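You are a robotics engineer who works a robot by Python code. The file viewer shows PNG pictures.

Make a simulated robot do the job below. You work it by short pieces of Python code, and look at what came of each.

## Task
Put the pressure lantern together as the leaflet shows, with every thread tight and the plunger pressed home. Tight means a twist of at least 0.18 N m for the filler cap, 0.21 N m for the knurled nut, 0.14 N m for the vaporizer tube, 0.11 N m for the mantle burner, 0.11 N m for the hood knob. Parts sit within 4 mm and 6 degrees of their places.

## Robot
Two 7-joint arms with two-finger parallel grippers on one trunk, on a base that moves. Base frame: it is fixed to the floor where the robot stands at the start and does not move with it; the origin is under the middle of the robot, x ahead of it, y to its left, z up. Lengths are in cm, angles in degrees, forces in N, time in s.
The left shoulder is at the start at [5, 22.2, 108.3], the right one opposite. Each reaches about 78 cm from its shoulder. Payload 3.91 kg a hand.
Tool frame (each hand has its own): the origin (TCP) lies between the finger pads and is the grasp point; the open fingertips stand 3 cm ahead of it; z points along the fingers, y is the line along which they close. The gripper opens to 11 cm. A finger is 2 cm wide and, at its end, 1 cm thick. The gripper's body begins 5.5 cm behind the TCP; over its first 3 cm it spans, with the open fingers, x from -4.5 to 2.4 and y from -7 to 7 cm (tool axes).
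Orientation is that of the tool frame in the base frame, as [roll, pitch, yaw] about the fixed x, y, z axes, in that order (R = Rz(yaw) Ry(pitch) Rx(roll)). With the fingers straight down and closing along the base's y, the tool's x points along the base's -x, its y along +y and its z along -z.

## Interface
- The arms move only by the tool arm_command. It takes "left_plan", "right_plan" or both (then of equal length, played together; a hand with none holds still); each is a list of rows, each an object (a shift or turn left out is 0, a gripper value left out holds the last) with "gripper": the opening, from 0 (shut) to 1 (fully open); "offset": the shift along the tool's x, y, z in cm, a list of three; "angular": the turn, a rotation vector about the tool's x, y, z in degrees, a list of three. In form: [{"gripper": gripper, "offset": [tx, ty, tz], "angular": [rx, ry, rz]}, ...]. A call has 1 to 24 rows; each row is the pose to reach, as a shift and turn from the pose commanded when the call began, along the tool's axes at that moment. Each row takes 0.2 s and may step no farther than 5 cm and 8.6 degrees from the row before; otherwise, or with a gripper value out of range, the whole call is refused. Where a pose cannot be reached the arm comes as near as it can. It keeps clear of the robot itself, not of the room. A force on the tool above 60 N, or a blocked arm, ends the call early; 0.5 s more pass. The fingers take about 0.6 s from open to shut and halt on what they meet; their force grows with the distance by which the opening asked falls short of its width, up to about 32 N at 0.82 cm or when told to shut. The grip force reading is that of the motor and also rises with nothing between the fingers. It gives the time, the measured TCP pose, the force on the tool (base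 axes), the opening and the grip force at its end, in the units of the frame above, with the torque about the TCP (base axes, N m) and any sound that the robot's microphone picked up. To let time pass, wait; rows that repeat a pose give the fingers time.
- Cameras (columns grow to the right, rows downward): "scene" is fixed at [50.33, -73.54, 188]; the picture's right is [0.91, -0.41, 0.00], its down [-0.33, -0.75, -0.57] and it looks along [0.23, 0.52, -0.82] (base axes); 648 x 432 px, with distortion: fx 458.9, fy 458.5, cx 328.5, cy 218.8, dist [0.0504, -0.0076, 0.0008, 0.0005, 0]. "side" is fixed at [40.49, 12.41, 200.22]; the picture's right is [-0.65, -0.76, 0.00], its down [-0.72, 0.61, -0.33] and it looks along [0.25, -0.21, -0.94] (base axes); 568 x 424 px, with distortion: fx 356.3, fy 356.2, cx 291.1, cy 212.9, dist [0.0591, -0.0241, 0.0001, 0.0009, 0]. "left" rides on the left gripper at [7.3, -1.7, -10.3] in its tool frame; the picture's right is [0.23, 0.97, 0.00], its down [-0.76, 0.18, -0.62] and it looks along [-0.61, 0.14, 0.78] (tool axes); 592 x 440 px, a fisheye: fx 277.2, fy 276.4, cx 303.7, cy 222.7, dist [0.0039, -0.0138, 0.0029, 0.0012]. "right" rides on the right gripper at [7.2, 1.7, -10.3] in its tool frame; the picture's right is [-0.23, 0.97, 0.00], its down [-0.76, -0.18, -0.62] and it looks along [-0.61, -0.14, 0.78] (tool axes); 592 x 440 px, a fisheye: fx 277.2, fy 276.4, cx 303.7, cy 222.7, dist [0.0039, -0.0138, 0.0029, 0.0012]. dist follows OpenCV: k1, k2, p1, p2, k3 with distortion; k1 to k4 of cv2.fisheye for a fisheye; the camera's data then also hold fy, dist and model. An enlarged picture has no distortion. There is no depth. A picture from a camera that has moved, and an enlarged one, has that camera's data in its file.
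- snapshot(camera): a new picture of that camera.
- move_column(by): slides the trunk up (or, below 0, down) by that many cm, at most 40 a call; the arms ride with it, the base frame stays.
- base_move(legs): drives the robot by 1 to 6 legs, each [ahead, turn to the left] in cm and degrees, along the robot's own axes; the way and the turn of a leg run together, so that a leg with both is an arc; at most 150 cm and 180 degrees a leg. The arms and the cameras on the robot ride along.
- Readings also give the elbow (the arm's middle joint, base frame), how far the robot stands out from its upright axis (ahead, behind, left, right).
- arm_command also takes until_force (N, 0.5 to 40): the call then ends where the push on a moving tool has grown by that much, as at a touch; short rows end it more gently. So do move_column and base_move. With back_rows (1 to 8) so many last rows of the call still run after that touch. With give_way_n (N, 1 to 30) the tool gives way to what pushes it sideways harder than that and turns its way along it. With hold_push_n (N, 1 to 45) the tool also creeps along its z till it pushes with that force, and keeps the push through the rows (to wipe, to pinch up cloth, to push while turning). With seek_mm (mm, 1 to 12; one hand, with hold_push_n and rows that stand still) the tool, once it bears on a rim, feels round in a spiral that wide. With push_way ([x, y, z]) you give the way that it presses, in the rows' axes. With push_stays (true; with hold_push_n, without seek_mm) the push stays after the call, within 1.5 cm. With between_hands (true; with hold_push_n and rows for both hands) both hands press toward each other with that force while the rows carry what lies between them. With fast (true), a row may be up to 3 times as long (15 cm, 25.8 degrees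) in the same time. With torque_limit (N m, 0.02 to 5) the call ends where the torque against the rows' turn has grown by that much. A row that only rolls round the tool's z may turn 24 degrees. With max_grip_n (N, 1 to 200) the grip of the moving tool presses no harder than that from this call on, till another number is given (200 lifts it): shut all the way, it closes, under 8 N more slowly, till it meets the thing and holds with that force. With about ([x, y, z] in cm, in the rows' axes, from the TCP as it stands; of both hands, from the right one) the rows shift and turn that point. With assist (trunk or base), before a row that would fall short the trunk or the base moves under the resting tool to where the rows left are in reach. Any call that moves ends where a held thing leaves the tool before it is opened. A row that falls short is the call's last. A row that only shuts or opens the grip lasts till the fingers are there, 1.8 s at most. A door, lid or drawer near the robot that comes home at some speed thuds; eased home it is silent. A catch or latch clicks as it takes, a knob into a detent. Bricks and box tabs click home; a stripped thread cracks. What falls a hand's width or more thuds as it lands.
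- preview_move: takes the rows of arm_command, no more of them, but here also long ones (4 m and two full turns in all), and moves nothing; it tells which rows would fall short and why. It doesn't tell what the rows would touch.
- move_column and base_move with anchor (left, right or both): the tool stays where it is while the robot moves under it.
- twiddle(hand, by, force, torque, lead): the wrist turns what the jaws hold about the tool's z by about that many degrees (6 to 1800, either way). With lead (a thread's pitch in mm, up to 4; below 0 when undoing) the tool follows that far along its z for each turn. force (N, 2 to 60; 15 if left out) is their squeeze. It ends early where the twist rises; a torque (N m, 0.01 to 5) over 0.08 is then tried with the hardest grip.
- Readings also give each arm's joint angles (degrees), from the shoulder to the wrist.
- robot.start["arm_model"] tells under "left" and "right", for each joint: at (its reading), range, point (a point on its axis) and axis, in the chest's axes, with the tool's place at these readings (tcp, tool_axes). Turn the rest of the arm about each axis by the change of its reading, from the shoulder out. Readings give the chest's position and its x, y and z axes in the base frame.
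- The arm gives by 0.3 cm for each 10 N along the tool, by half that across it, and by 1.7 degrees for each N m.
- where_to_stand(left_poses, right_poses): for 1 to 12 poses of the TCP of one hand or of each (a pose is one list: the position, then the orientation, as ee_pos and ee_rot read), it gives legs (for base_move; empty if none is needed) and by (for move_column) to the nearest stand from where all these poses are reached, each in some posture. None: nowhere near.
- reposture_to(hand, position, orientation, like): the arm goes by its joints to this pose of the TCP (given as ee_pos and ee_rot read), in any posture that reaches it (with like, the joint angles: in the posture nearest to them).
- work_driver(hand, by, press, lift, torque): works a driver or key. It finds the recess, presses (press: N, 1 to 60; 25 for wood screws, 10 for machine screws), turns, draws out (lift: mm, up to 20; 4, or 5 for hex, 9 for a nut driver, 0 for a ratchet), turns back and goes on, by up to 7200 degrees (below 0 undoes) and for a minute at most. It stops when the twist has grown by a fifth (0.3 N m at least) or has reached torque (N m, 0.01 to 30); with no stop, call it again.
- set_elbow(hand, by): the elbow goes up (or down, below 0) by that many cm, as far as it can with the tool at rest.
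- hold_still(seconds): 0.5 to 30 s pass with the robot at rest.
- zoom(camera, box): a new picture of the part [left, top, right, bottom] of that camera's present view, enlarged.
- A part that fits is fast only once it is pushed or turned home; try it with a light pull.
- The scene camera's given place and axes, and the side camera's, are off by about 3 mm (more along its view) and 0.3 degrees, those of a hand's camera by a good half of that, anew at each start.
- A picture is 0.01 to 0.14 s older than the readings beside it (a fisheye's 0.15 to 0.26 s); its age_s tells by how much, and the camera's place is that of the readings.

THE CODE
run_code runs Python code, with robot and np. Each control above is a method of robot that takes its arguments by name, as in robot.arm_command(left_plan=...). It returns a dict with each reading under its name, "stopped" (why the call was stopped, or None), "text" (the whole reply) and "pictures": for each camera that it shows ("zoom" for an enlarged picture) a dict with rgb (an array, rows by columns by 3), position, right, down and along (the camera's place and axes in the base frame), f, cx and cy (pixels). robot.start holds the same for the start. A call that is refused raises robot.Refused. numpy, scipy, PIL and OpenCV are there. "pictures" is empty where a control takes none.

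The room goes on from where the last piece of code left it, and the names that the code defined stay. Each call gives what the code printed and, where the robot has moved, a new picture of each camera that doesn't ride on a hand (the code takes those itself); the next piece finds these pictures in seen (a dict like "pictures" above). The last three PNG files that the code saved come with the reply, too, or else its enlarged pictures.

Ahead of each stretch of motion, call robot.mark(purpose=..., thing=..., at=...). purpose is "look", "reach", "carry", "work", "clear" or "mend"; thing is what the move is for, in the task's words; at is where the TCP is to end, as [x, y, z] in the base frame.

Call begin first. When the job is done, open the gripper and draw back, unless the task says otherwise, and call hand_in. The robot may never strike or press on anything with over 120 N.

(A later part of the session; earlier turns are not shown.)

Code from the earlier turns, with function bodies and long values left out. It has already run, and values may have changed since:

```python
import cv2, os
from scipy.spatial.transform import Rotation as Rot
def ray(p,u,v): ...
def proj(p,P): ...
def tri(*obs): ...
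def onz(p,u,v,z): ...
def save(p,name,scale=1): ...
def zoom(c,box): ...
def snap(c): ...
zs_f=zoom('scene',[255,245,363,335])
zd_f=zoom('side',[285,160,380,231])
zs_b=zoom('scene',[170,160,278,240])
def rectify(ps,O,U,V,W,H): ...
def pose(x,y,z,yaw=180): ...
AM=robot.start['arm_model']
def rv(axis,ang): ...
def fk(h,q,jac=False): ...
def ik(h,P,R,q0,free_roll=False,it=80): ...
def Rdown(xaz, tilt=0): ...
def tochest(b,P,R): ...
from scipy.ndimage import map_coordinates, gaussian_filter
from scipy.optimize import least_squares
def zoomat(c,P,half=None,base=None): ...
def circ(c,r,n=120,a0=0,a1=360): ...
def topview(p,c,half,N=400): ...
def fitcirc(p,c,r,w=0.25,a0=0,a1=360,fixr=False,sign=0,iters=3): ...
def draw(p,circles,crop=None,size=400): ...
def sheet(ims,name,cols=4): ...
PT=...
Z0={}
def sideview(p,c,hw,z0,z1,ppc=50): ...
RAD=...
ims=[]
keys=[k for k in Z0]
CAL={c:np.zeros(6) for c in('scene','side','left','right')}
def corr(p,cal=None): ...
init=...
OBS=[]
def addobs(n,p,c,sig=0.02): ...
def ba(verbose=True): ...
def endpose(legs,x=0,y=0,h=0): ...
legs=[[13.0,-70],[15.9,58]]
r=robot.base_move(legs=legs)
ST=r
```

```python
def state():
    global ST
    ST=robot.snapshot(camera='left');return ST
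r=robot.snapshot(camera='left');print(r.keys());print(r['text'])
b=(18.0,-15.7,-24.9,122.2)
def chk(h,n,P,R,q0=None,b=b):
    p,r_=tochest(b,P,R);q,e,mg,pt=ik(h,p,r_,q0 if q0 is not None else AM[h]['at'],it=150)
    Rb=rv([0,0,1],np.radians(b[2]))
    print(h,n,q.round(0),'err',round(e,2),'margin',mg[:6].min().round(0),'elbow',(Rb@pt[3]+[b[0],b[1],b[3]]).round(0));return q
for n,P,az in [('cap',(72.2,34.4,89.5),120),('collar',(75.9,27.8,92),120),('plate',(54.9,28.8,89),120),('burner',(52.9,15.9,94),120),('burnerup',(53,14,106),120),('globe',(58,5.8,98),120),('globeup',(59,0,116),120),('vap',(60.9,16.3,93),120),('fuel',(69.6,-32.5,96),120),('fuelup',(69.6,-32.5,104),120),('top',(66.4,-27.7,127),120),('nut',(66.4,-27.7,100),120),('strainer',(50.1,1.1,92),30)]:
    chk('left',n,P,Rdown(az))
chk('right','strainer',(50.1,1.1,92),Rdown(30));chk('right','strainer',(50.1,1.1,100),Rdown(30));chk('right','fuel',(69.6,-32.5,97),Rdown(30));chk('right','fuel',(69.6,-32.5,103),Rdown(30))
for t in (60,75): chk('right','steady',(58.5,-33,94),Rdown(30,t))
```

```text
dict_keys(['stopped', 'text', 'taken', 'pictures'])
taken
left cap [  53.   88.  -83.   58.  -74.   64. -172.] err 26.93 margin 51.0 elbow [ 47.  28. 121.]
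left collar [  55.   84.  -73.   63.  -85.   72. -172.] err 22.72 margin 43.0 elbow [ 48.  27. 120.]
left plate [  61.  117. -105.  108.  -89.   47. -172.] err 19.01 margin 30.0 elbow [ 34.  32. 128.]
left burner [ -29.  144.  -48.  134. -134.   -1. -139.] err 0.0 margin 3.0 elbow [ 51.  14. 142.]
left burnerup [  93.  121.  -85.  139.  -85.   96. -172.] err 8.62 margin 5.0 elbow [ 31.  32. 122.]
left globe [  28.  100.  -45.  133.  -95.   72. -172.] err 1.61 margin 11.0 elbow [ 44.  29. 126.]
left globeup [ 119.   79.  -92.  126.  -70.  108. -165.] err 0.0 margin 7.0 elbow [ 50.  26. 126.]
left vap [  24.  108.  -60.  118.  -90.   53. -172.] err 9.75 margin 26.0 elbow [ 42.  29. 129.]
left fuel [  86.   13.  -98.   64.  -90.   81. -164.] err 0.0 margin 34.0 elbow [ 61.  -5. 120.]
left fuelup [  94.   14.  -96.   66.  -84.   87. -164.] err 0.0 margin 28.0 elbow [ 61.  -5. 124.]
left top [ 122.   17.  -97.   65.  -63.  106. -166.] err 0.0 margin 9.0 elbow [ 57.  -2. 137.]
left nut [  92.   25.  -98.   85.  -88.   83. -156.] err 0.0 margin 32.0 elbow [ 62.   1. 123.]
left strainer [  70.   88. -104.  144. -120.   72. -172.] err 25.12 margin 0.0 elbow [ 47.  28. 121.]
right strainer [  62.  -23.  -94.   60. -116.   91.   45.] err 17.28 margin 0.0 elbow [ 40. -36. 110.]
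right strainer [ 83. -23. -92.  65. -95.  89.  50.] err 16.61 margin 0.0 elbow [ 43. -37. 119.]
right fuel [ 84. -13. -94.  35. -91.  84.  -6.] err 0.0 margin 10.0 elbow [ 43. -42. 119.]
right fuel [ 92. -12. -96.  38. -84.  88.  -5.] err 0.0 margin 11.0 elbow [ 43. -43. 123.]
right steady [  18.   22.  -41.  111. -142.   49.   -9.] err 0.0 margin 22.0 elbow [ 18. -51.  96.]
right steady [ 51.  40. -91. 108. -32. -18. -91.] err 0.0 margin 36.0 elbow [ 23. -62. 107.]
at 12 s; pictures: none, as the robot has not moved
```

```python
ZA={}
for n in ['pump','stud','fuel']:
    bl=snap('left');u,v=proj(bl,PT[n])[0];print(n,u,v)
for c in('left','right'):
    bl=snap(c);save(bl,c+'.png')
    for n in ['pump','stud','fuel','strainer','burner','plate']:
        u,v=proj(bl,PT[n])[0]
        if 30<u<560 and 10<v<260: ZA[n,c]=zoomat(c,PT[n],base=bl)
print(ZA.keys())
robot.mark(purpose='reach',thing='strainer',at=[51.6,-9,128.6])
r=robot.base_move(legs=[[0,9]]);print(r['text']);ST=r
```

```text
pump 270.9474854246131 150.57936576309055
stud 245.2734018523226 187.89725769683227
fuel 232.7628437646639 190.77592662215616
dict_keys([('pump', 'left'), ('stud', 'left'), ('fuel', 'left'), ('strainer', 'left'), ('burner', 'left'), ('plate', 'left'), ('pump', 'right'), ('stud', 'right'), ('fuel', 'right')])
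time: 13.2
left_ee_pos: [51.69, -9.23, 128.65]
left_ee_rot: [-179.9, 0.0, 164.3]
left_wrist_force: [-0.3, -0.4, -0.2]
left_ft_torque: [0.02, 0.01, 0.02]
left_gripper_width: 10.99
left_grip_force: 0.0
left_joint angles: [119.3, 41.4, -70.6, 110.4, -52.4, 115.3, -98.2]
left_elbow: [53.45, 16.2, 134.26]
right_ee_pos: [53.58, -35.15, 133.68]
right_ee_rot: [180.0, 0.0, 164.1]
right_wrist_force: [0.0, 0.0, 0.7]
right_ft_torque: [0.0, 0.01, 0.0]
right_gripper_width: 11.01
right_grip_force: 0.0
right_joint angles: [129.1, 22.3, -85.8, 78.3, -55.9, 114.1, -115.1]
right_elbow: [35.6, -53.41, 140.2]
trunk travel left (down, up): [-46.3, 2.0]
robot x, y, heading: [18.01, -15.77, -15.8]
stands out: [43.9, 29.3, 47.1, 38.1]
chest position: [18.2, -15.8, 122.2]
chest axes: [[0.9619, -0.2732, 0.0], [0.2732, 0.9619, 0.0004], [-0.0001, -0.0004, 1.0]]
stops so far: 1
at 13 s; pictures: scene, side, left.png, right.png
```

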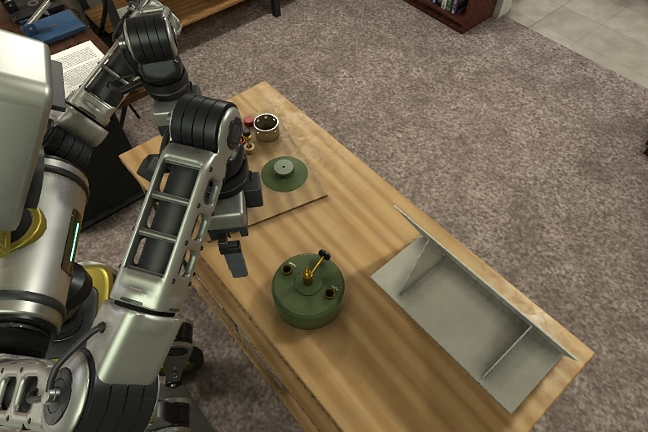

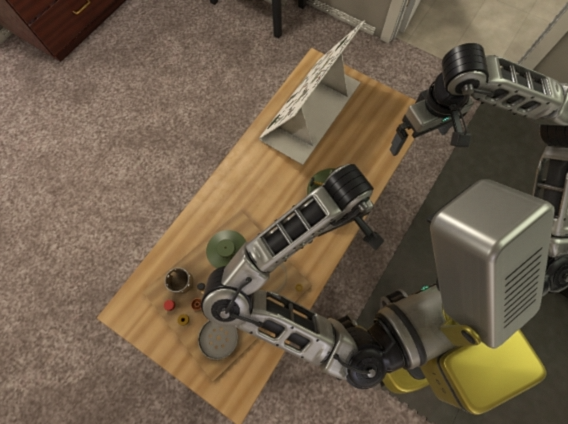

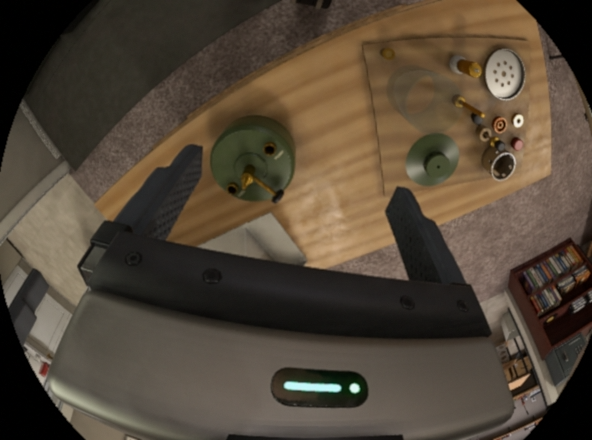

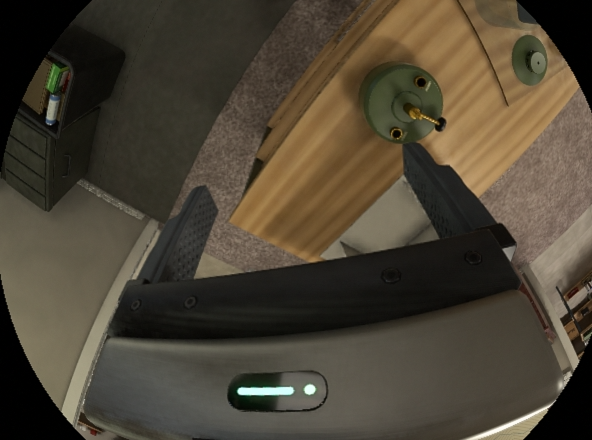

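```python
RAD.update({'nut':0.65,'cup':0.77,'collar':3.42,'strainer':1.115,'plate':0.66,'hood':2.79})
def look(c,names,size=200,cols=8,name='a.png',half=None):
    bl=snap(c);bl['cam']=c;out={};ims=[]
    for n in names:
        P=PT[n];u,v=proj(corr(bl),P)[0]
        d=np.linalg.norm(P-bl['position']);hw=max(bl['rgb'].shape[1]/12,bl['f']*max(RAD[n]*1.5,1.5)/d)
        if not(5<u<bl['rgb'].shape[1]-5 and 0<v<bl['rgb'].shape[0]): continue
        out[n]=zoomat(c,P,half=hw,base=bl)
    return out
def tiles(D,size=200):
    ims=[]
    for n,p in D.items():
        n=n[0] if isinstance(n,tuple) else n
        im=topview(corr(p),PT[n],max(RAD[n]*1.6,1.5),size)
        cv2.putText(im,n+' '+p['cam'],(2,12),0,0.45,(0,255,255),1);cv2.drawMarker(im,(size//2,size//2),(0,255,255),0,8)
        ims.append(im)
    return ims
BL=look('left',['stud','pump','fuel','strainer','burner','plate','nut','cup','cap','collar','hood','vap','plunger','knob'])
BR=look('right',['stud','pump','fuel','hood','strainer'])
sheet(tiles(BL)+tiles(BR)+tiles(ZA),'a.png',8)
```

```text
at 13 s; pictures: a.png
```

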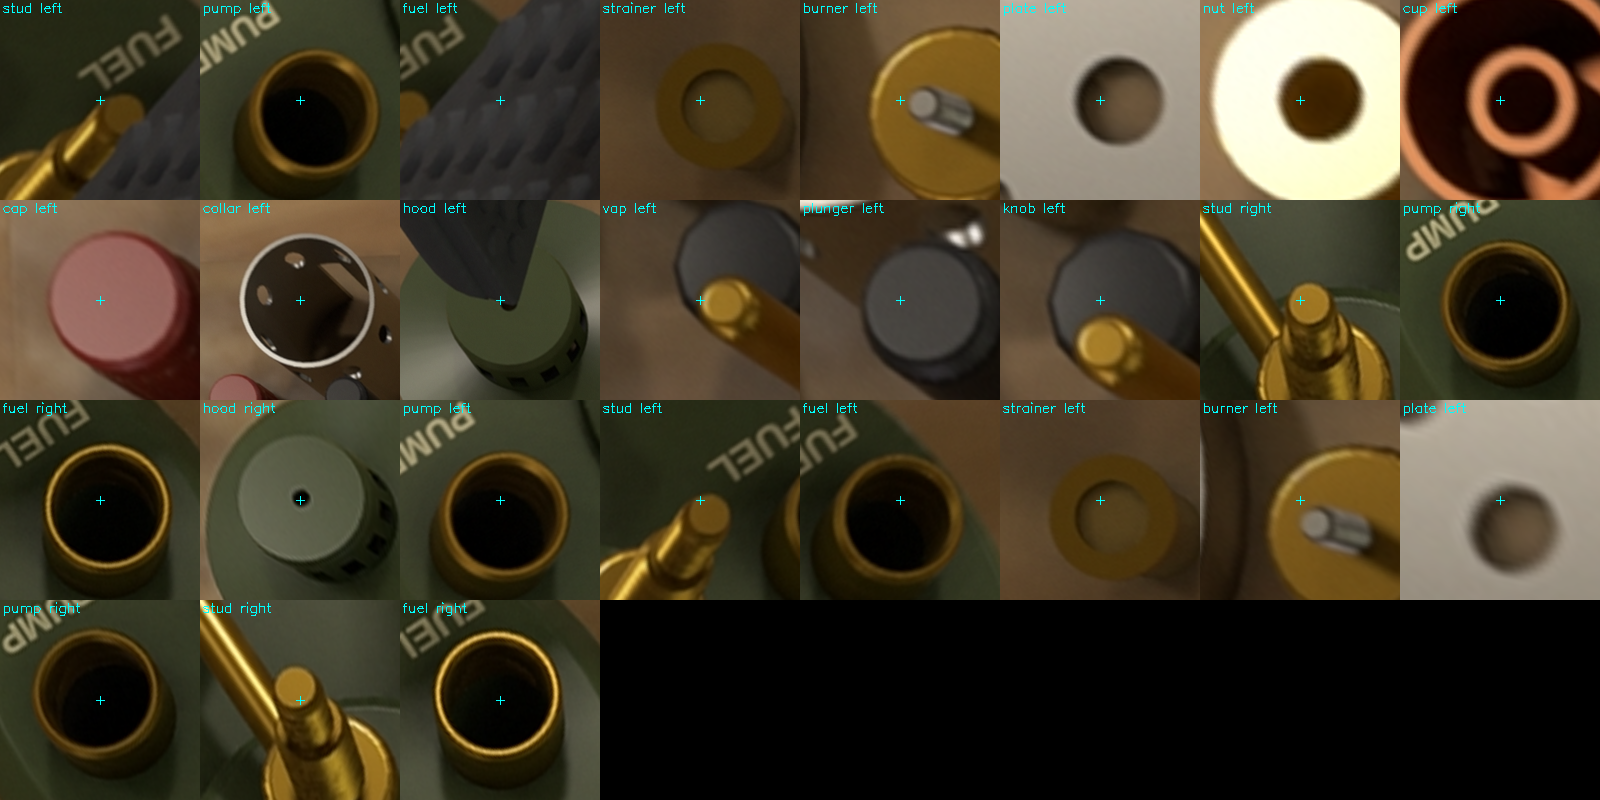

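```python
def add(n,p,u,v,r=None,size=200,sig=None,**kw):
    q=corr(p);half=max(RAD[n]*1.6,1.5);s=2*half/(size-1)
    c=np.array(PT[n])+[-(v-(size-1)/2)*s,-(u-(size-1)/2)*s,0]
    if r:
        c2,r2,e=fitcirc(q,c,r,w=0.1,**kw);print(n,p['cam'],(c2-c).round(3),round(r2,3),round(e,3));c=c2
    uv=proj(q,c)[0];OBS.append((n,{k:x for k,x in p.items() if k!='rgb'},uv,sig or (0.012 if r else 0.03)))
for n,u,v,r in [('pump',119,108,None),('strainer',118,106,1.115),('burner',122,103,None),('plate',119,101,0.66),('nut',121,99,0.64),('cup',123,101,0.6),('cap',114,96,None),('collar',107,100,3.42),('vap',123,100,None),('plunger',121,105,None)]: add(n,BL[n],u,v,r)
for n,u,v,r in [('stud',108,102,None),('pump',105,101,None),('fuel',107,106,None),('hood',101,97,2.79)]: add(n,BR[n],u,v,r)
for (n,c),u,v,r in [(('pump','left'),108,113,None),(('stud','left'),108,114,None),(('fuel','left'),100,115,None),(('strainer','left'),112,117,1.115),(('burner','left'),119,124,None),(('plate','left'),114,129,0.66),(('pump','right'),96,92,None),(('stud','right'),95,86,None),(('fuel','right'),97,93,None)]: add(n,ZA[n,c],u,v,r)
import inspect
PN=np.array([.06,.06,.06,.06,.06,.06])
def ba(verbose=True,show=None):
    names=sorted({o[0] for o in OBS});cams=list(CAL)
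    pics={};key=lambda p:tuple(np.round(p['position'],3))
    for o in OBS:
        if o[1]['cam'] in('left','right'): pics.setdefault(key(o[1]),len(pics))
    x0=np.r_[np.concatenate([CAL[c] for c in cams]),np.concatenate([PT[n] for n in names]),np.zeros(6*len(pics))]
    k=24+3*len(names);N=len(OBS)
    D=np.array([ray(o[1],*o[2])[1] for o in OBS]);B0=np.array([np.stack([o[1]['right'],o[1]['down'],o[1]['along']]) for o in OBS])
    bb=np.einsum('nij,nj->ni',B0,D);bb=bb[:,:2]/bb[:,2:]
    hand=np.array([o[1]['cam'] in('left','right') for o in OBS])
    Bb=np.array([np.stack([o[1].get('base',o[1])[a] for a in('right','down','along')],1) if h else np.eye(3) for o,h in zip(OBS,hand)])
    ci=np.array([cams.index(o[1]['cam']) for o in OBS]);pi=np.array([pics[key(o[1])] if h else 0 for o,h in zip(OBS,hand)]);ni=np.array([names.index(o[0]) for o in OBS])
    pos=np.array([o[1]['position'] for o in OBS]);sg=np.array([o[3] for o in OBS])[:,None]
    def f(x,det=False):
        d=x[:24].reshape(4,6)[ci]+x[k:].reshape(-1,6)[pi]*hand[:,None]
        t=np.einsum('nij,nj->ni',Bb,d[:,:3]);w=np.einsum('nij,nj->ni',Bb,np.radians(d[:,3:]))
        X=Rot.from_rotvec(-w).apply(x[24:k].reshape(-1,3)[ni]-pos-t)
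        a=np.einsum('nij,nj->ni',B0,X);e=a[:,:2]-bb*a[:,2:]
        if det: return e
        return np.r_[(e/sg).ravel(),x[:12]/0.3,x[12:24]/0.18,(x[k:].reshape(-1,6)/PN).ravel(),(x[24:k]-x0[24:k])/3]
    o=least_squares(f,x0,loss='soft_l1',f_scale=2.0)
    cov=np.linalg.inv(o.jac.T@o.jac);sd=np.sqrt(np.diag(cov))
    for i,c in enumerate(cams):
        CAL[c]=o.x[6*i:6*i+6]
        if verbose: print(c,CAL[c].round(2),'+-',sd[6*i:6*i+6].round(2))
    for i,n in enumerate(names):
        PT[n]=o.x[24+3*i:27+3*i]
        if (verbose and show is None) or (show and n in show): print(n,PT[n].round(2),'+-',sd[24+3*i:27+3*i].round(2))
    for ob,e in zip(OBS,f(o.x,True)):
        if np.abs(e).max()>3*ob[3]: print('  off',ob[0],ob[1]['cam'],np.round(ob[1]['position']),e.round(3))
    if verbose:
        for kk,j in list(pics.items())[-8:]: print('  pic',np.round(kk),o.x[k+6*j:k+6*j+6].round(2))
ba()
```

```text
strainer left [ 0.001 -0.01   0.   ] 1.131 0.008
plate left [-0.009 -0.013  0.   ] 0.659 0.015
nut left [-0.005  0.015  0.   ] 0.626 0.016
cup left [-0.006  0.014  0.   ] 0.535 0.018
collar left [0.001 0.028 0.   ] 3.433 0.014
hood right [-0.032  0.014  0.   ] 2.8 0.029
strainer left [ 0.003 -0.002  0.   ] 1.133 0.011
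plate left [-0.013 -0.013  0.   ] 0.654 0.033
scene [ 0.03 -0.25 -0.15 -0.14 -0.19 -0.41] +- [0.18 0.18 0.2  0.1  0.11 0.1 ]
side [ 0.14 -0.21  0.07  0.03 -0.06 -0.1 ] +- [0.22 0.22 0.17 0.12 0.12 0.1 ]
left [ 0.29 -0.05 -0.11 -0.   -0.06  0.02] +- [0.13 0.12 0.12 0.1  0.1  0.09]
right [-0.03 -0.03  0.   -0.09  0.02  0.06] +- [0.12 0.12 0.12 0.1  0.11 0.09]
burner [52.92 15.96 94.8 ] +- [0.15 0.17 0.17]
cap [72.31 34.47 87.52] +- [0.19 0.22 0.21]
collar [75.98 27.79 90.72] +- [0.19 0.2  0.19]
cup [66.95 27.93 86.92] +- [0.18 0.2  0.19]
fuel [ 69.59 -32.62  93.54] +- [0.16 0.15 0.18]
hood [74.91 10.63 88.94] +- [0.18 0.18 0.18]
knob [64.81 20.71 88.15] +- [0.17 0.19 0.19]
nut [66.06 33.77 86.93] +- [0.18 0.21 0.2 ]
plate [54.91 28.83 86.  ] +- [0.17 0.2  0.19]
plunger [68.7  23.14 94.42] +- [0.18 0.19 0.18]
pump [ 63.08 -23.    93.54] +- [0.15 0.14 0.17]
strainer [50.08  1.07 89.3 ] +- [0.14 0.15 0.17]
stud [ 66.35 -27.8   99.51] +- [0.15 0.14 0.17]
vap [60.96 16.29 96.28] +- [0.16 0.18 0.17]
  pic [ 32.  -7. 130.] [ 0.    0.02 -0.04 -0.01  0.02  0.09]
  pic [ 23.  14. 125.] [-0.06 -0.06  0.    0.04 -0.03 -0.01]
  pic [ 44.  -9. 139.] [ 0.1  -0.    0.02  0.01  0.12 -0.14]
  pic [ 47. -32. 144.] [ 0.07  0.01  0.02 -0.02  0.05 -0.05]
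  pic [ 45. -13. 139.] [ 0.    0.06 -0.03 -0.06 -0.08  0.18]
  pic [ 44. -36. 144.] [-0.08 -0.04  0.02  0.02 -0.06 -0.02]
at 13 s; pictures: none, as the robot has not moved
```

```python
def enh(im,k=3.0):
    f=im.astype(float);m=gaussian_filter(f,(25,25,0));return np.clip(128+k*(f-m),0,255).astype(np.uint8)
def grid(im,half):
    im=np.ascontiguousarray(im);N=im.shape[0]
    for k in range(-int(half),int(half)+1):
        x=int(round((k+half)/(2*half)*(N-1)))
        cv2.line(im,(x,N//2-3),(x,N//2+3),(0,255,255),1);cv2.line(im,(N//2-3,x),(N//2+3,x),(0,255,255),1)
    return im
zs_f['cam']='scene';zd_f['cam']='side'
G=np.array([58.1,5.85,97.3])
ims=[grid(enh(topview(corr(Z0['globe',c]),G,6,500)),6) for c in('scene','side')]
ims.append(grid(topview(corr(Z0['plate','side']),PT['plate']+[0,0,1.0],6,500),6))
F=np.array([66.35,-27.8,92.1])
ims+=[grid(topview(corr(p),F,10,500),10) for p in (zs_f,zd_f)]
ims.append(grid(topview(corr(Z0['plate','scene']),PT['plate']+[0,0,1.0],6,500),6))
sheet(ims,'a.png',3)
zs_b['cam']='scene'
sheet([enh(sideview(corr(zs_b),G,7,80,103,30),2),sideview(corr(Z0['plate','scene']),PT['plate'],7,80,103,30),sideview(corr(Z0['hood','scene']),PT['hood'],7,78,101,30),sideview(corr(Z0['collar','scene']),PT['collar'],7,80,103,30)],'b.png',4)
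```

```text
at 13 s; pictures: a.png, b.png
```

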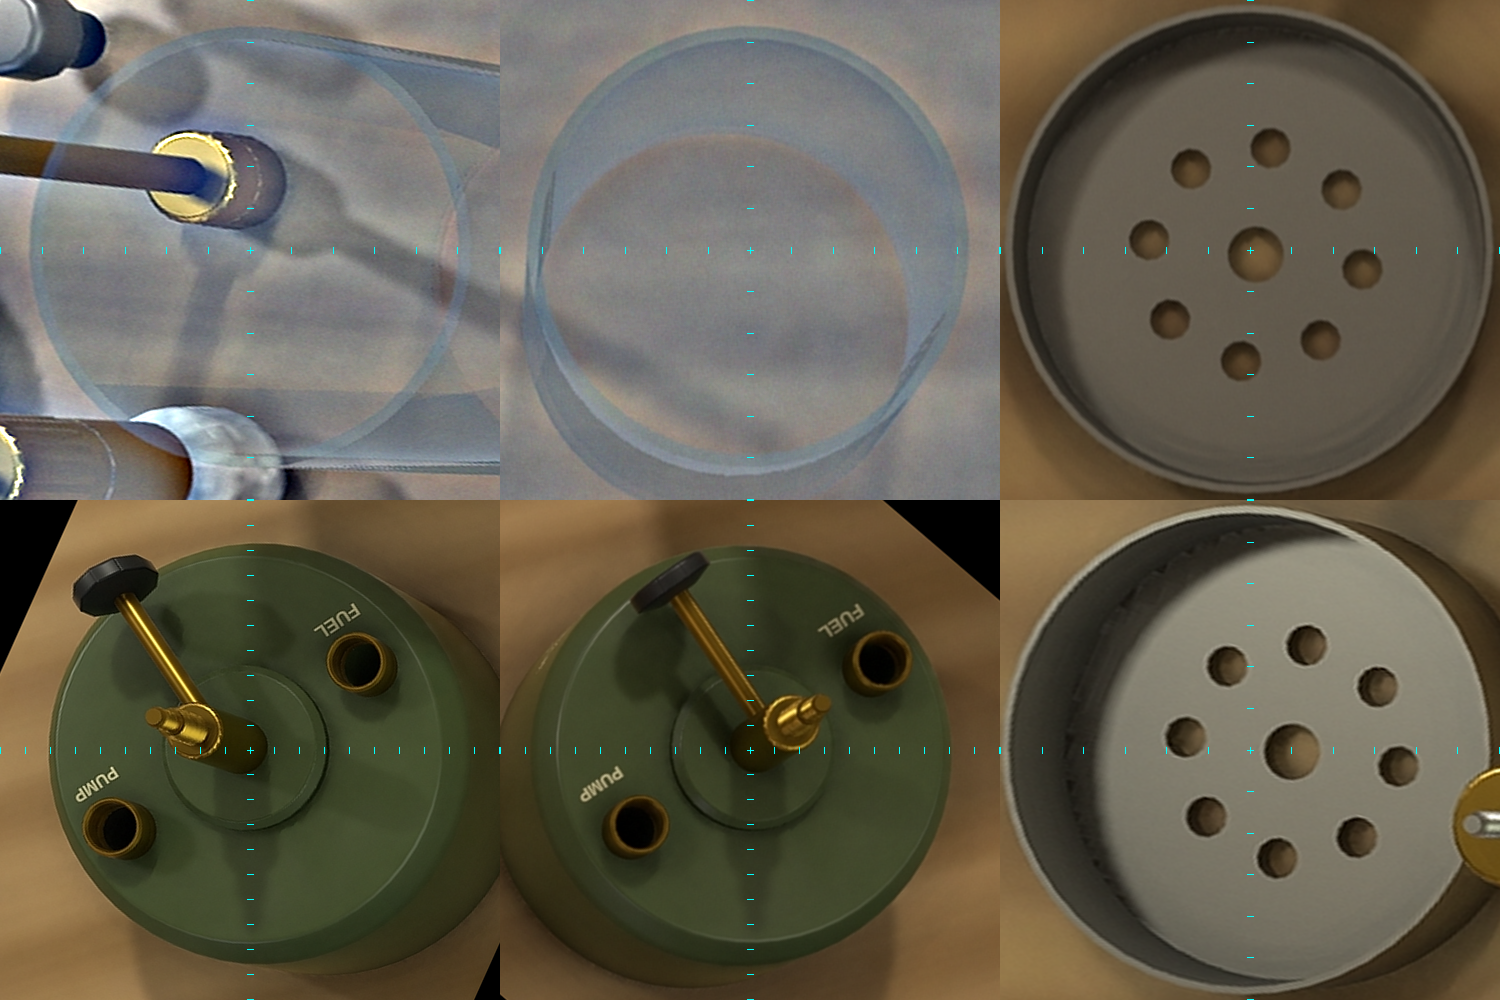

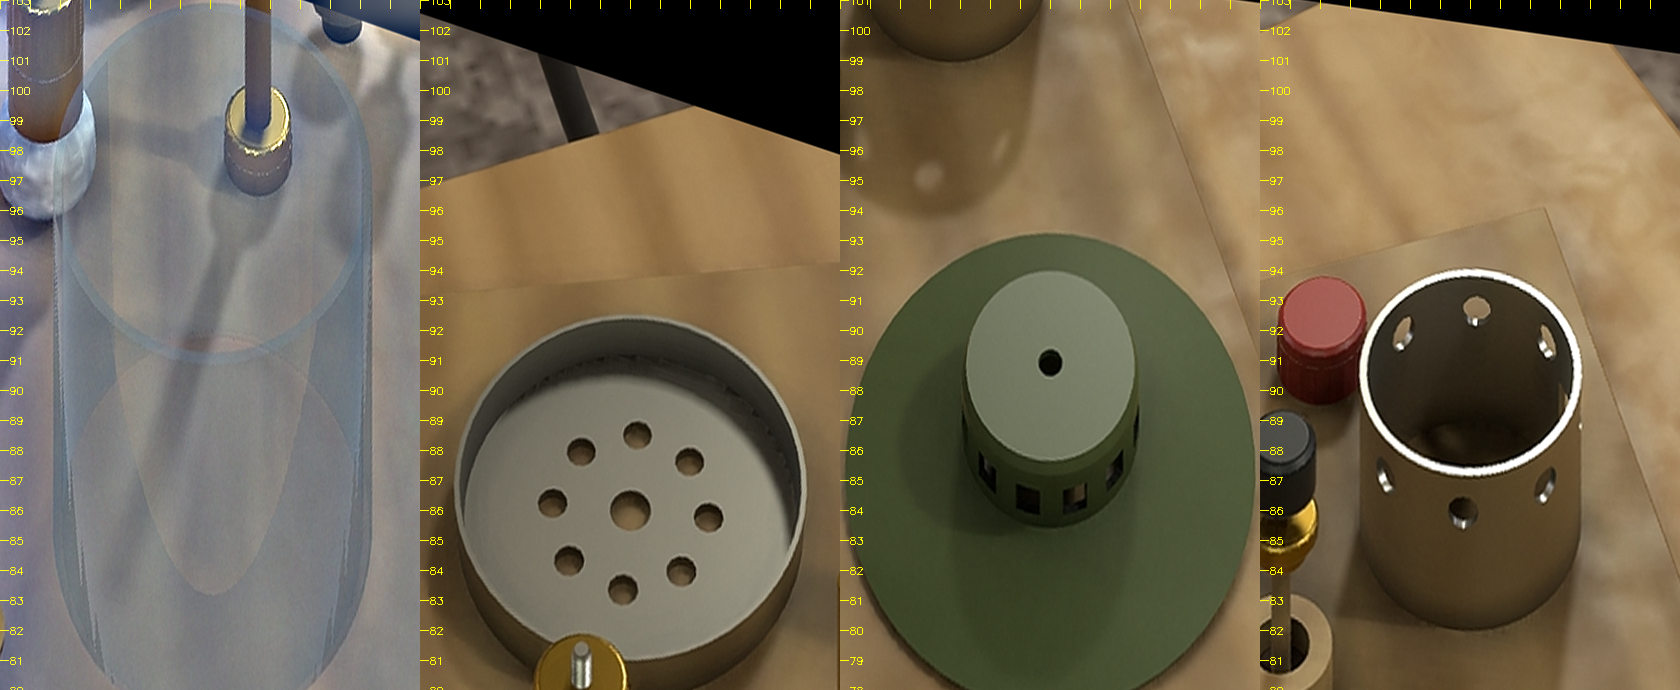

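```python
PT['globe']=np.array([58.2,5.87,97.3]);RAD['globe']=5.27
def meas(h,s=None):
    s=s or ST
    return np.array(s[h+'_ee_pos'],float),Rot.from_euler('xyz',s[h+'_ee_rot'],degrees=True).as_matrix()
def azim(R): return np.degrees(np.arctan2(R[1,0],R[0,0]))
def prof(n,a=0.25,b=0.3):
    t=(np.arange(400)+.5)/400;v=np.minimum(1,np.minimum(t/a if a else 1,(1-t)/b if b else 1));v=np.sin(v*np.pi/2)*0.9+0.1*v
    s=np.r_[0,np.cumsum(v)];s/=s[-1];return np.interp(np.arange(1,n+1)/n,np.linspace(0,1,401),s)
def rounded(pts,rad=6):
    pts=[np.array(p,float) for p in pts];out=[pts[0]]
    for i in range(1,len(pts)-1):
        a,b_,c=pts[i-1],pts[i],pts[i+1];la,lc=np.linalg.norm(b_-a),np.linalg.norm(c-b_)
        ra=min(rad,la*(0.5 if i>1 else 0.75));rc=min(rad,lc*(0.5 if i<len(pts)-2 else 0.75))
        p0=b_+(a-b_)*ra/la;p2=b_+(c-b_)*rc/lc
        for t in np.linspace(0,1,15): out.append((1-t)**2*p0+2*t*(1-t)*b_+t*t*p2)
    out.append(pts[-1]);return np.array(out)
def sm(s,a,b):
    t=np.clip((s-a)/(b-a),0,1);return 0.6*t+0.4*t*t*(3-2*t)
def plan(h,pts,R1=None,n=12,turn=None,rspan=(0,1),grip=None,gspan=(0,0.7),rad=6,start=None,ease=(0.25,0.3)):
    # turn: wanted yaw change (deg, counter-clockwise from above) to settle which way round
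    P0,R0=start or meas(h);C=rounded([P0]+list(pts),rad)
    L=np.r_[0,np.cumsum(np.linalg.norm(np.diff(C,axis=0),axis=1))];S=prof(n,*ease)
    R1=R0 if R1 is None else R1
    yaw=0
    if turn is not None:
        d=azim(R1)-azim(R0);yaw=d+360*np.round((turn-d)/360)
    rest=Rot.from_matrix(R0.T@rv([0,0,1],-np.radians(yaw))@R1).as_rotvec()
    g0=ST[h+'_gripper_width']/11;rows=[];poses=[];prev=np.zeros(3)
    for s in S:
        P=np.array([np.interp(s*L[-1],L,C[:,k]) for k in range(3)]) if L[-1]>0 else P0
        w=sm(s,*rspan) if rspan!=(0,1) else s
        R=rv([0,0,1],np.radians(yaw*w))@R0@Rot.from_rotvec(rest*w).as_matrix()
        a=Rot.from_matrix(R0.T@R).as_rotvec(degrees=True);na=np.linalg.norm(a)
        if na>1e-6:
            a=min([a*(1+360*k/na) for k in(-1,0,1)],key=lambda x:np.linalg.norm(x-prev))
        prev=a
        row={'offset':(R0.T@(P-P0)).round(3).tolist(),'angular':a.round(3).tolist()}
        if grip is not None: row['gripper']=float(np.clip(g0+(grip/11-g0)*sm(s,*gspan),0,1))
        rows.append(row);poses.append((P,R))
    PP=np.array([P0]+[p for p,_ in poses]);RR=[R0]+[r for _,r in poses]
    st=np.linalg.norm(np.diff(PP,axis=0),axis=1).max();ra=max(np.degrees(Rot.from_matrix(RR[i].T@RR[i+1]).magnitude()) for i in range(n))
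    print(h,'len %.1f maxstep %.2f cm %.1f deg'%(L[-1],st,ra))
    plan.poses=poses
    return rows
def show(r,hs=('left','right')):
    print('t',r['time'],'stopped:',r['stopped'],'chest',r['chest position'])
    for h in hs:
        print(' ',h,r[h+'_ee_pos'],r[h+'_ee_rot'],'F',r[h+'_wrist_force'],'T',r[h+'_ft_torque'],'w',r[h+'_gripper_width'],'g',r[h+'_grip_force'],'q',r[h+'_joint angles'])
    known=('time','left_','right_','trunk travel','robot x','stands out','chest ','stops so far')
    for l in r['text'].split('\n'):
        if not l.startswith(known): print('  >',l)
def go(left=None,right=None,**kw):
    global ST
    a={}
    if left: a['left_plan']=left
    if right: a['right_plan']=right
    ST=robot.arm_command(**a,**kw);show(ST,('left','right'));return ST
def pv(left=None,right=None):
    a={}
    if left: a['left_plan']=left
    if right: a['right_plan']=right
    print(robot.preview_move(**a)['text'])
b=(18.2,-15.8,-15.85,122.2)
s=PT['strainer']
for z in (91.8,95,97,100,103): chk('left','s%d'%z,(s[0],s[1],z),Rdown(31),[70,60,-97,140,-115,82,110],b)
RS=Rdown(34,75);F=np.array([PT['stud'][0],PT['stud'][1],92.1])
tip=F+5.4*np.array([np.cos(np.radians(214)),np.sin(np.radians(214)),0])+[0,0,0.97]
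PS=tip-3*RS[:,2];print(PS)
Lp=plan('left',[(51,-8,105),(s[0],s[1],98.5),(s[0],s[1],95.5)],Rdown(31),24,turn=227,rspan=(0,0.8),grip=3.8,gspan=(0,0.5))
for P,R in plan.poses[::3]: print(P.round(1),round(azim(R)))
Rp=plan('right',[(54.5,-36,101),PS+[0,0,1.5]],RS,24,rspan=(0,0.95),grip=5)
pv(Lp,Rp)
```

```text
left s91 [  56.   74.  -84.  139. -117.   80.  114.] err 0.0 margin 5.0 elbow [ 45.  29. 117.]
left s95 [  64.   76.  -85.  142. -110.   83.  114.] err 0.0 margin 2.0 elbow [ 45.  29. 118.]
left s97 [  71.   76.  -87.  144. -105.   84.  115.] err 0.0 margin 0.0 elbow [ 45.  29. 119.]
left s100 [ 80.  77. -89. 144. -98.  87. 115.] err 0.59 margin 0.0 elbow [ 45.  29. 121.]
left s103 [ 91.  78. -92. 144. -90.  89. 115.] err 0.88 margin 0.0 elbow [ 45.  29. 122.]
[ 59.46751772 -32.44018345  93.84645714]
left len 36.6 maxstep 1.93 cm 17.8 deg
[ 51.7  -9.2 128.4] 165
[ 51.6  -9.  125.1] -175
[ 51.4  -8.8 119.5] -132
[ 51.3  -8.5 113.8] -80
[ 51.1  -7.9 108. ] -28
[ 50.7  -5.  103.1] 15
[50.3 -0.8 99.5] 31
[50.1  1.1 96.3] 31
right len 40.4 maxstep 2.12 cm 9.3 deg
every row is in reach
at 13 s; pictures: scene, side
```

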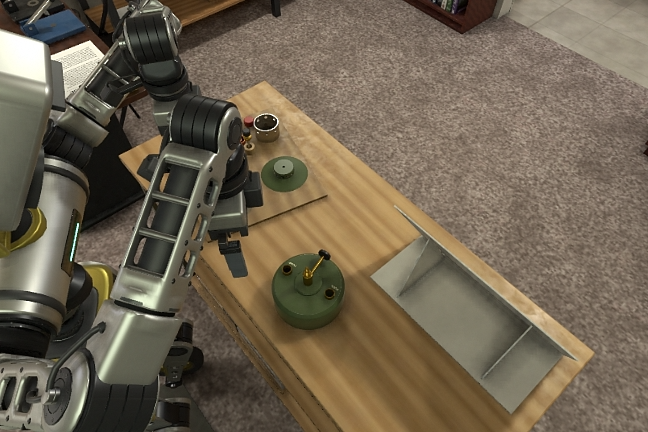

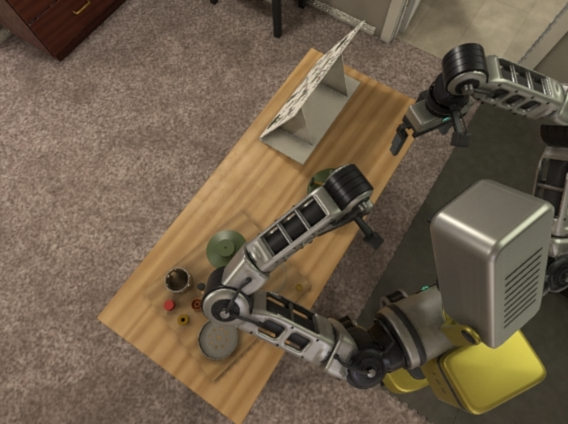

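```python
robot.mark(purpose='reach',thing='strainer',at=[float(s[0]),float(s[1]),91.8])
go(Lp,Rp,fast=True)
save(snap('left'),'l.png',1.5);save(snap('right'),'r.png',1.5)
CL=look('left',['strainer']);CR=look('right',['stud','pump','fuel'])
sheet(tiles(CL)+tiles(CR),'a.png',4)
```

```text
t 18.4 stopped: None chest [18.09, -15.75, 121.95]
  left [50.12, 1.1, 95.63] [180.0, 0.3, 30.9] F [0.4, 0.7, 0.1] T [0.0, -0.01, 0.0] w 3.8 g 0.1 q [103.2, 73.4, -125.0, 142.5, -105.6, 73.4, 116.8]
  right [59.34, -32.44, 95.44] [179.5, -74.9, 34.5] F [-0.7, 0.6, 0.5] T [0.01, 0.03, 0.01] w 5.01 g 0.1 q [78.5, 44.9, -122.7, 114.3, -52.8, -32.3, -52.8]
  > left joints allow a turn about the tool's z of: [290.0, -50.0]
  > right joints allow a turn about the tool's z of: [360.0, -130.0]
at 18 s; pictures: scene, side, l.png, r.png, a.png
```

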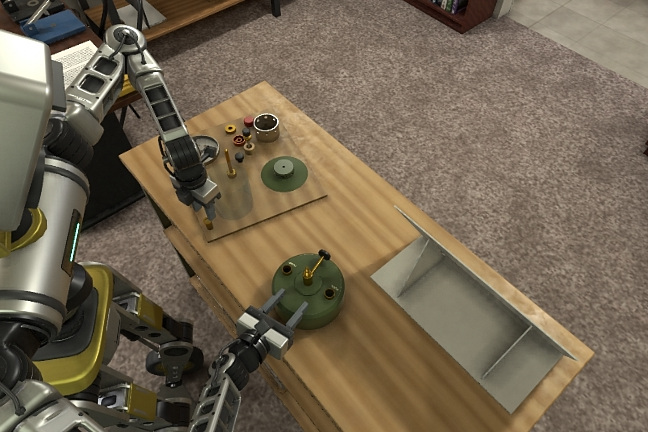

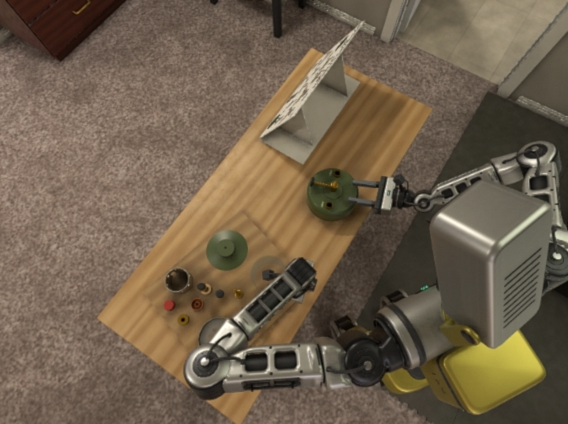

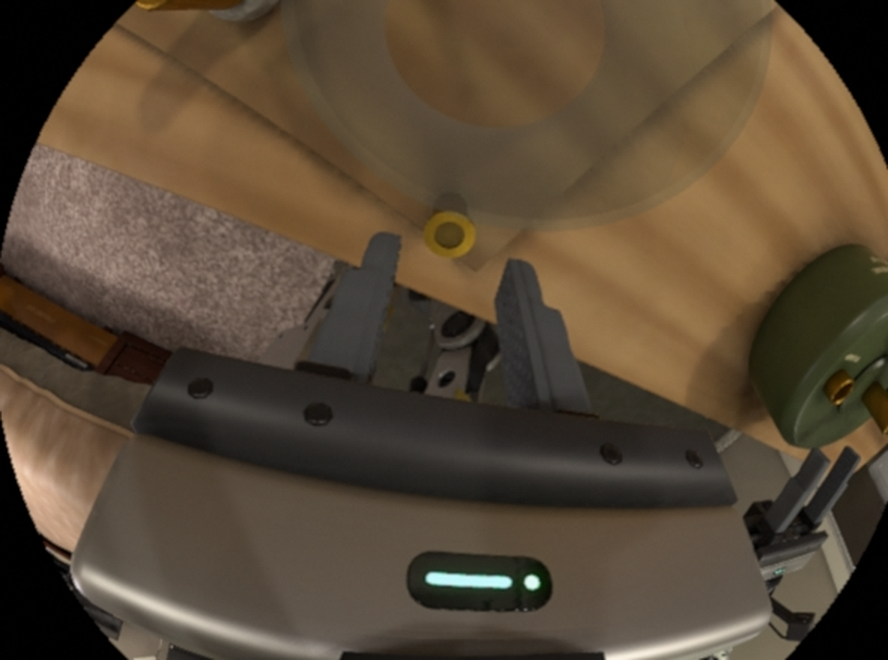

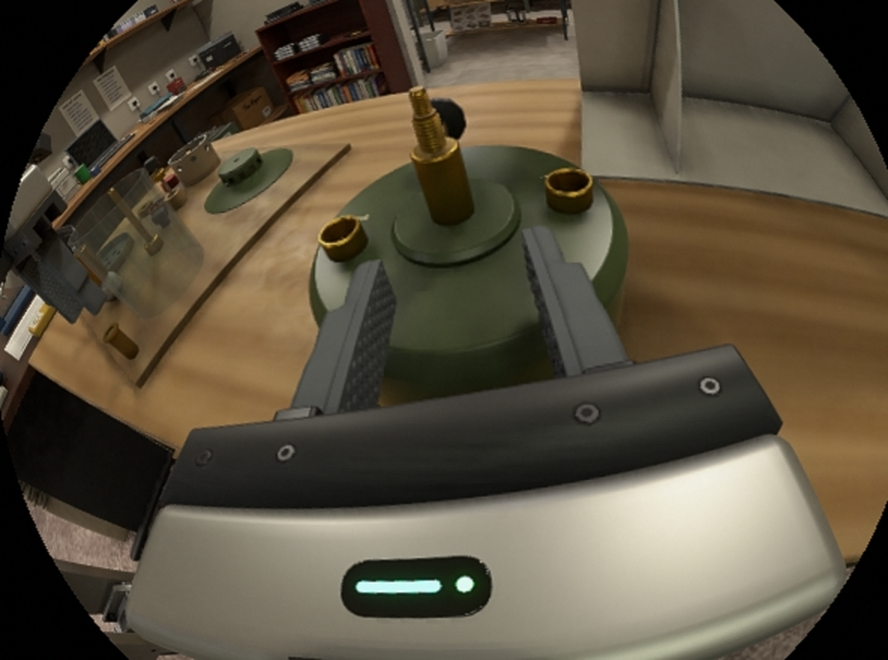

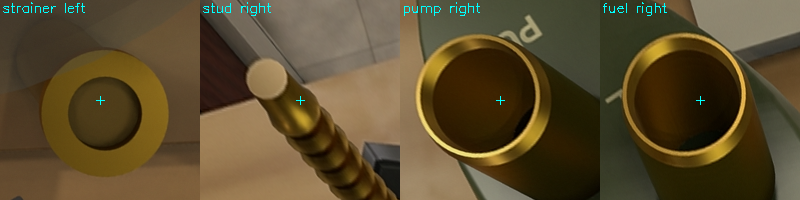

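```python
add('strainer',CL['strainer'],105,113,1.125)
add('stud',CR['stud'],66,77,0.3,sig=0.015);add('pump',CR['pump'],83,94,1.08,sig=0.015);add('fuel',CR['fuel'],84,93,1.08,sig=0.015)
ba()
def toolpts(h,pts,s=None):
    P,R=meas(h,s);return P+np.array(pts,float)@R.T
def lines(im,p,segs,col=(0,255,255)):
    for a,b_ in segs:
        uv=proj(p,np.linspace(a,b_,8))
        cv2.polylines(im,[(uv*16).astype(np.int32)],False,col,1,cv2.LINE_AA,4)
def fingers(h,p,name):
    w=ST[h+'_gripper_width']/2;im=np.ascontiguousarray(p['rgb']).copy();q=corr(p)
    for sgn in(1,-1):
        c=toolpts(h,[[1,sgn*w,0],[1,sgn*w,3],[-1,sgn*w,3],[-1,sgn*w,0],[1,sgn*(w+1),3],[1,sgn*(w+1),0]])
        lines(im,q,[(c[0],c[1]),(c[1],c[2]),(c[2],c[3]),(c[1],c[4]),(c[4],c[5])])
    save(im,name,1.5)
FL=zoomat('left',toolpts('left',[[0,0,2]])[0],half=75);fingers('left',FL,'a.png')
FR=zoomat('right',toolpts('right',[[0,0,2]])[0],half=85);fingers('right',FR,'b.png')
p=zoomat('scene',[52,0,93]);save(p,'c.png',1.5)
```

```text
strainer left [-0.     0.008  0.   ] 1.139 0.001
stud right [-0.022 -0.004  0.   ] 0.306 0.007
pump right [-0.023  0.102  0.   ] 1.039 0.005
fuel right [0.011 0.037 0.   ] 1.062 0.012
scene [ 0.04 -0.09 -0.15 -0.13 -0.17 -0.33] +- [0.17 0.13 0.18 0.09 0.1  0.08]
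side [ 0.09 -0.23  0.09  0.04 -0.03 -0.03] +- [0.21 0.21 0.14 0.11 0.11 0.08]
left [ 0.3  -0.04 -0.26  0.   -0.02 -0.02] +- [0.06 0.08 0.09 0.09 0.09 0.09]
right [-0.01  0.02 -0.12 -0.05  0.08  0.01] +- [0.06 0.07 0.09 0.09 0.09 0.08]
burner [52.78 15.96 95.01] +- [0.06 0.06 0.11]
cap [72.11 34.45 87.76] +- [0.09 0.1  0.15]
collar [75.78 27.78 90.95] +- [0.08 0.08 0.12]
cup [66.77 27.91 87.16] +- [0.07 0.08 0.13]
fuel [ 69.48 -32.5   93.75] +- [0.07 0.05 0.09]
hood [74.73 10.67 89.16] +- [0.07 0.07 0.11]
knob [64.63 20.71 88.38] +- [0.07 0.08 0.13]
nut [65.87 33.74 87.16] +- [0.08 0.08 0.13]
plate [54.75 28.8  86.24] +- [0.07 0.07 0.13]
plunger [68.52 23.14 94.63] +- [0.07 0.08 0.12]
pump [ 62.97 -22.92  93.74] +- [0.06 0.04 0.09]
strainer [49.96  1.09 89.53] +- [0.05 0.04 0.1 ]
stud [ 66.24 -27.71  99.73] +- [0.06 0.05 0.08]
vap [60.8  16.29 96.49] +- [0.06 0.07 0.12]
  pic [ 32.  -7. 130.] [-0.02  0.03 -0.05 -0.02  0.01  0.1 ]
  pic [ 23.  14. 125.] [-0.07 -0.04  0.    0.03 -0.03 -0.01]
  pic [ 44.  -9. 139.] [ 0.11 -0.    0.02  0.02  0.14 -0.15]
  pic [ 47. -32. 144.] [ 0.08 -0.    0.02 -0.02  0.04 -0.05]
  pic [ 45. -13. 139.] [ 0.01  0.06 -0.04 -0.06 -0.07  0.17]
  pic [ 44. -36. 144.] [-0.08 -0.04  0.02  0.03 -0.06 -0.03]
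  pic [ 55.   6. 106.] [-0.01 -0.02 -0.    0.01 -0.   -0.  ]
  pic [ 54. -38. 105.] [ 0.02  0.02 -0.01 -0.    0.01 -0.  ]
at 18 s; pictures: a.png, b.png, c.png
```

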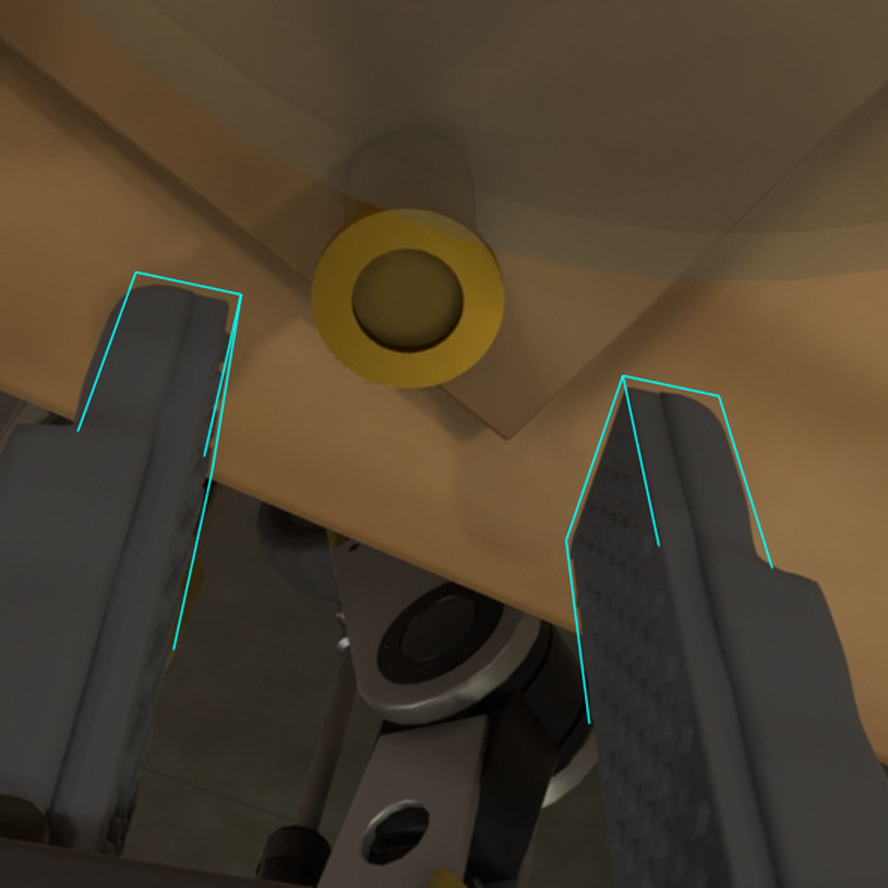

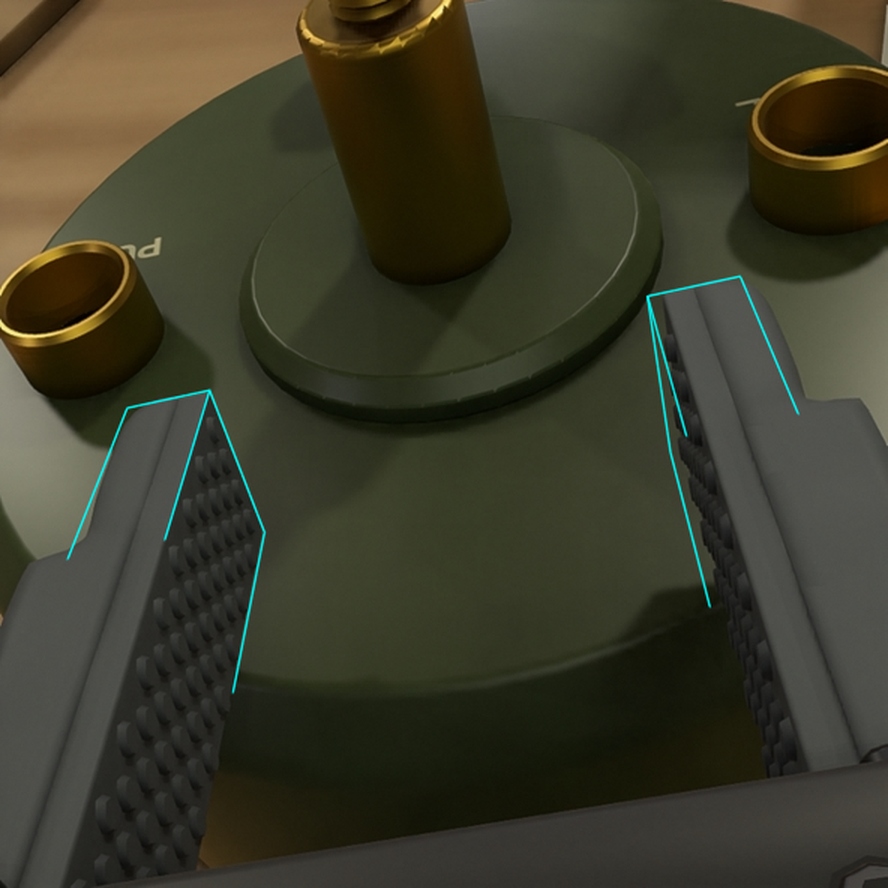

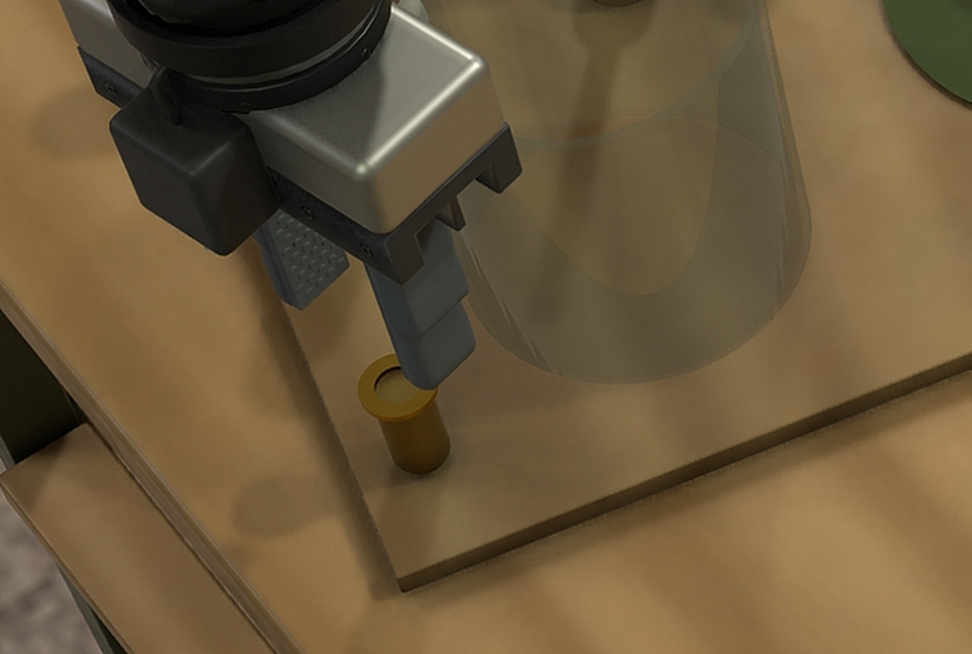

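```python
def shut(rows,g=0.0):
    r=dict(rows[-1]);r['gripper']=g;return rows+[r]
s=PT['strainer'];tgt=[s[0],s[1],s[2]-0.6+3]
robot.mark(purpose='reach',thing='strainer',at=[float(x) for x in tgt])
rows=plan('left',[tgt],Rdown(31),5,grip=3.2)
go(shut(rows+[rows[-1]]),max_grip_n=12)
p=zoomat('left',toolpts('left',[[0,0,3]])[0],half=60);fingers('left',p,'a.png')
p2=zoomat('scene',[50,1,90]);save(p2,'c.png',1.5)
```

```text
left len 3.7 maxstep 0.93 cm 0.1 deg
t 21.3 stopped: None chest [18.14, -15.81, 122.14]
  left [49.98, 1.03, 91.8] [179.8, -0.4, 31.0] F [0.0, -0.6, 0.3] T [-0.01, 0.0, 0.01] w 2.17 g 9.1 q [91.6, 71.2, -122.5, 139.8, -114.7, 70.3, 119.8]
  right [59.33, -32.45, 95.46] [179.5, -74.9, 34.6] F [0.0, -0.2, -0.9] T [0.0, 0.03, 0.0] w 5.01 g 0.2 q [78.4, 44.8, -122.8, 114.2, -53.0, -32.3, -52.6]
  > left joints allow a turn about the tool's z of: [290.0, -50.0]
at 21 s; pictures: scene, side, a.png, c.png
```

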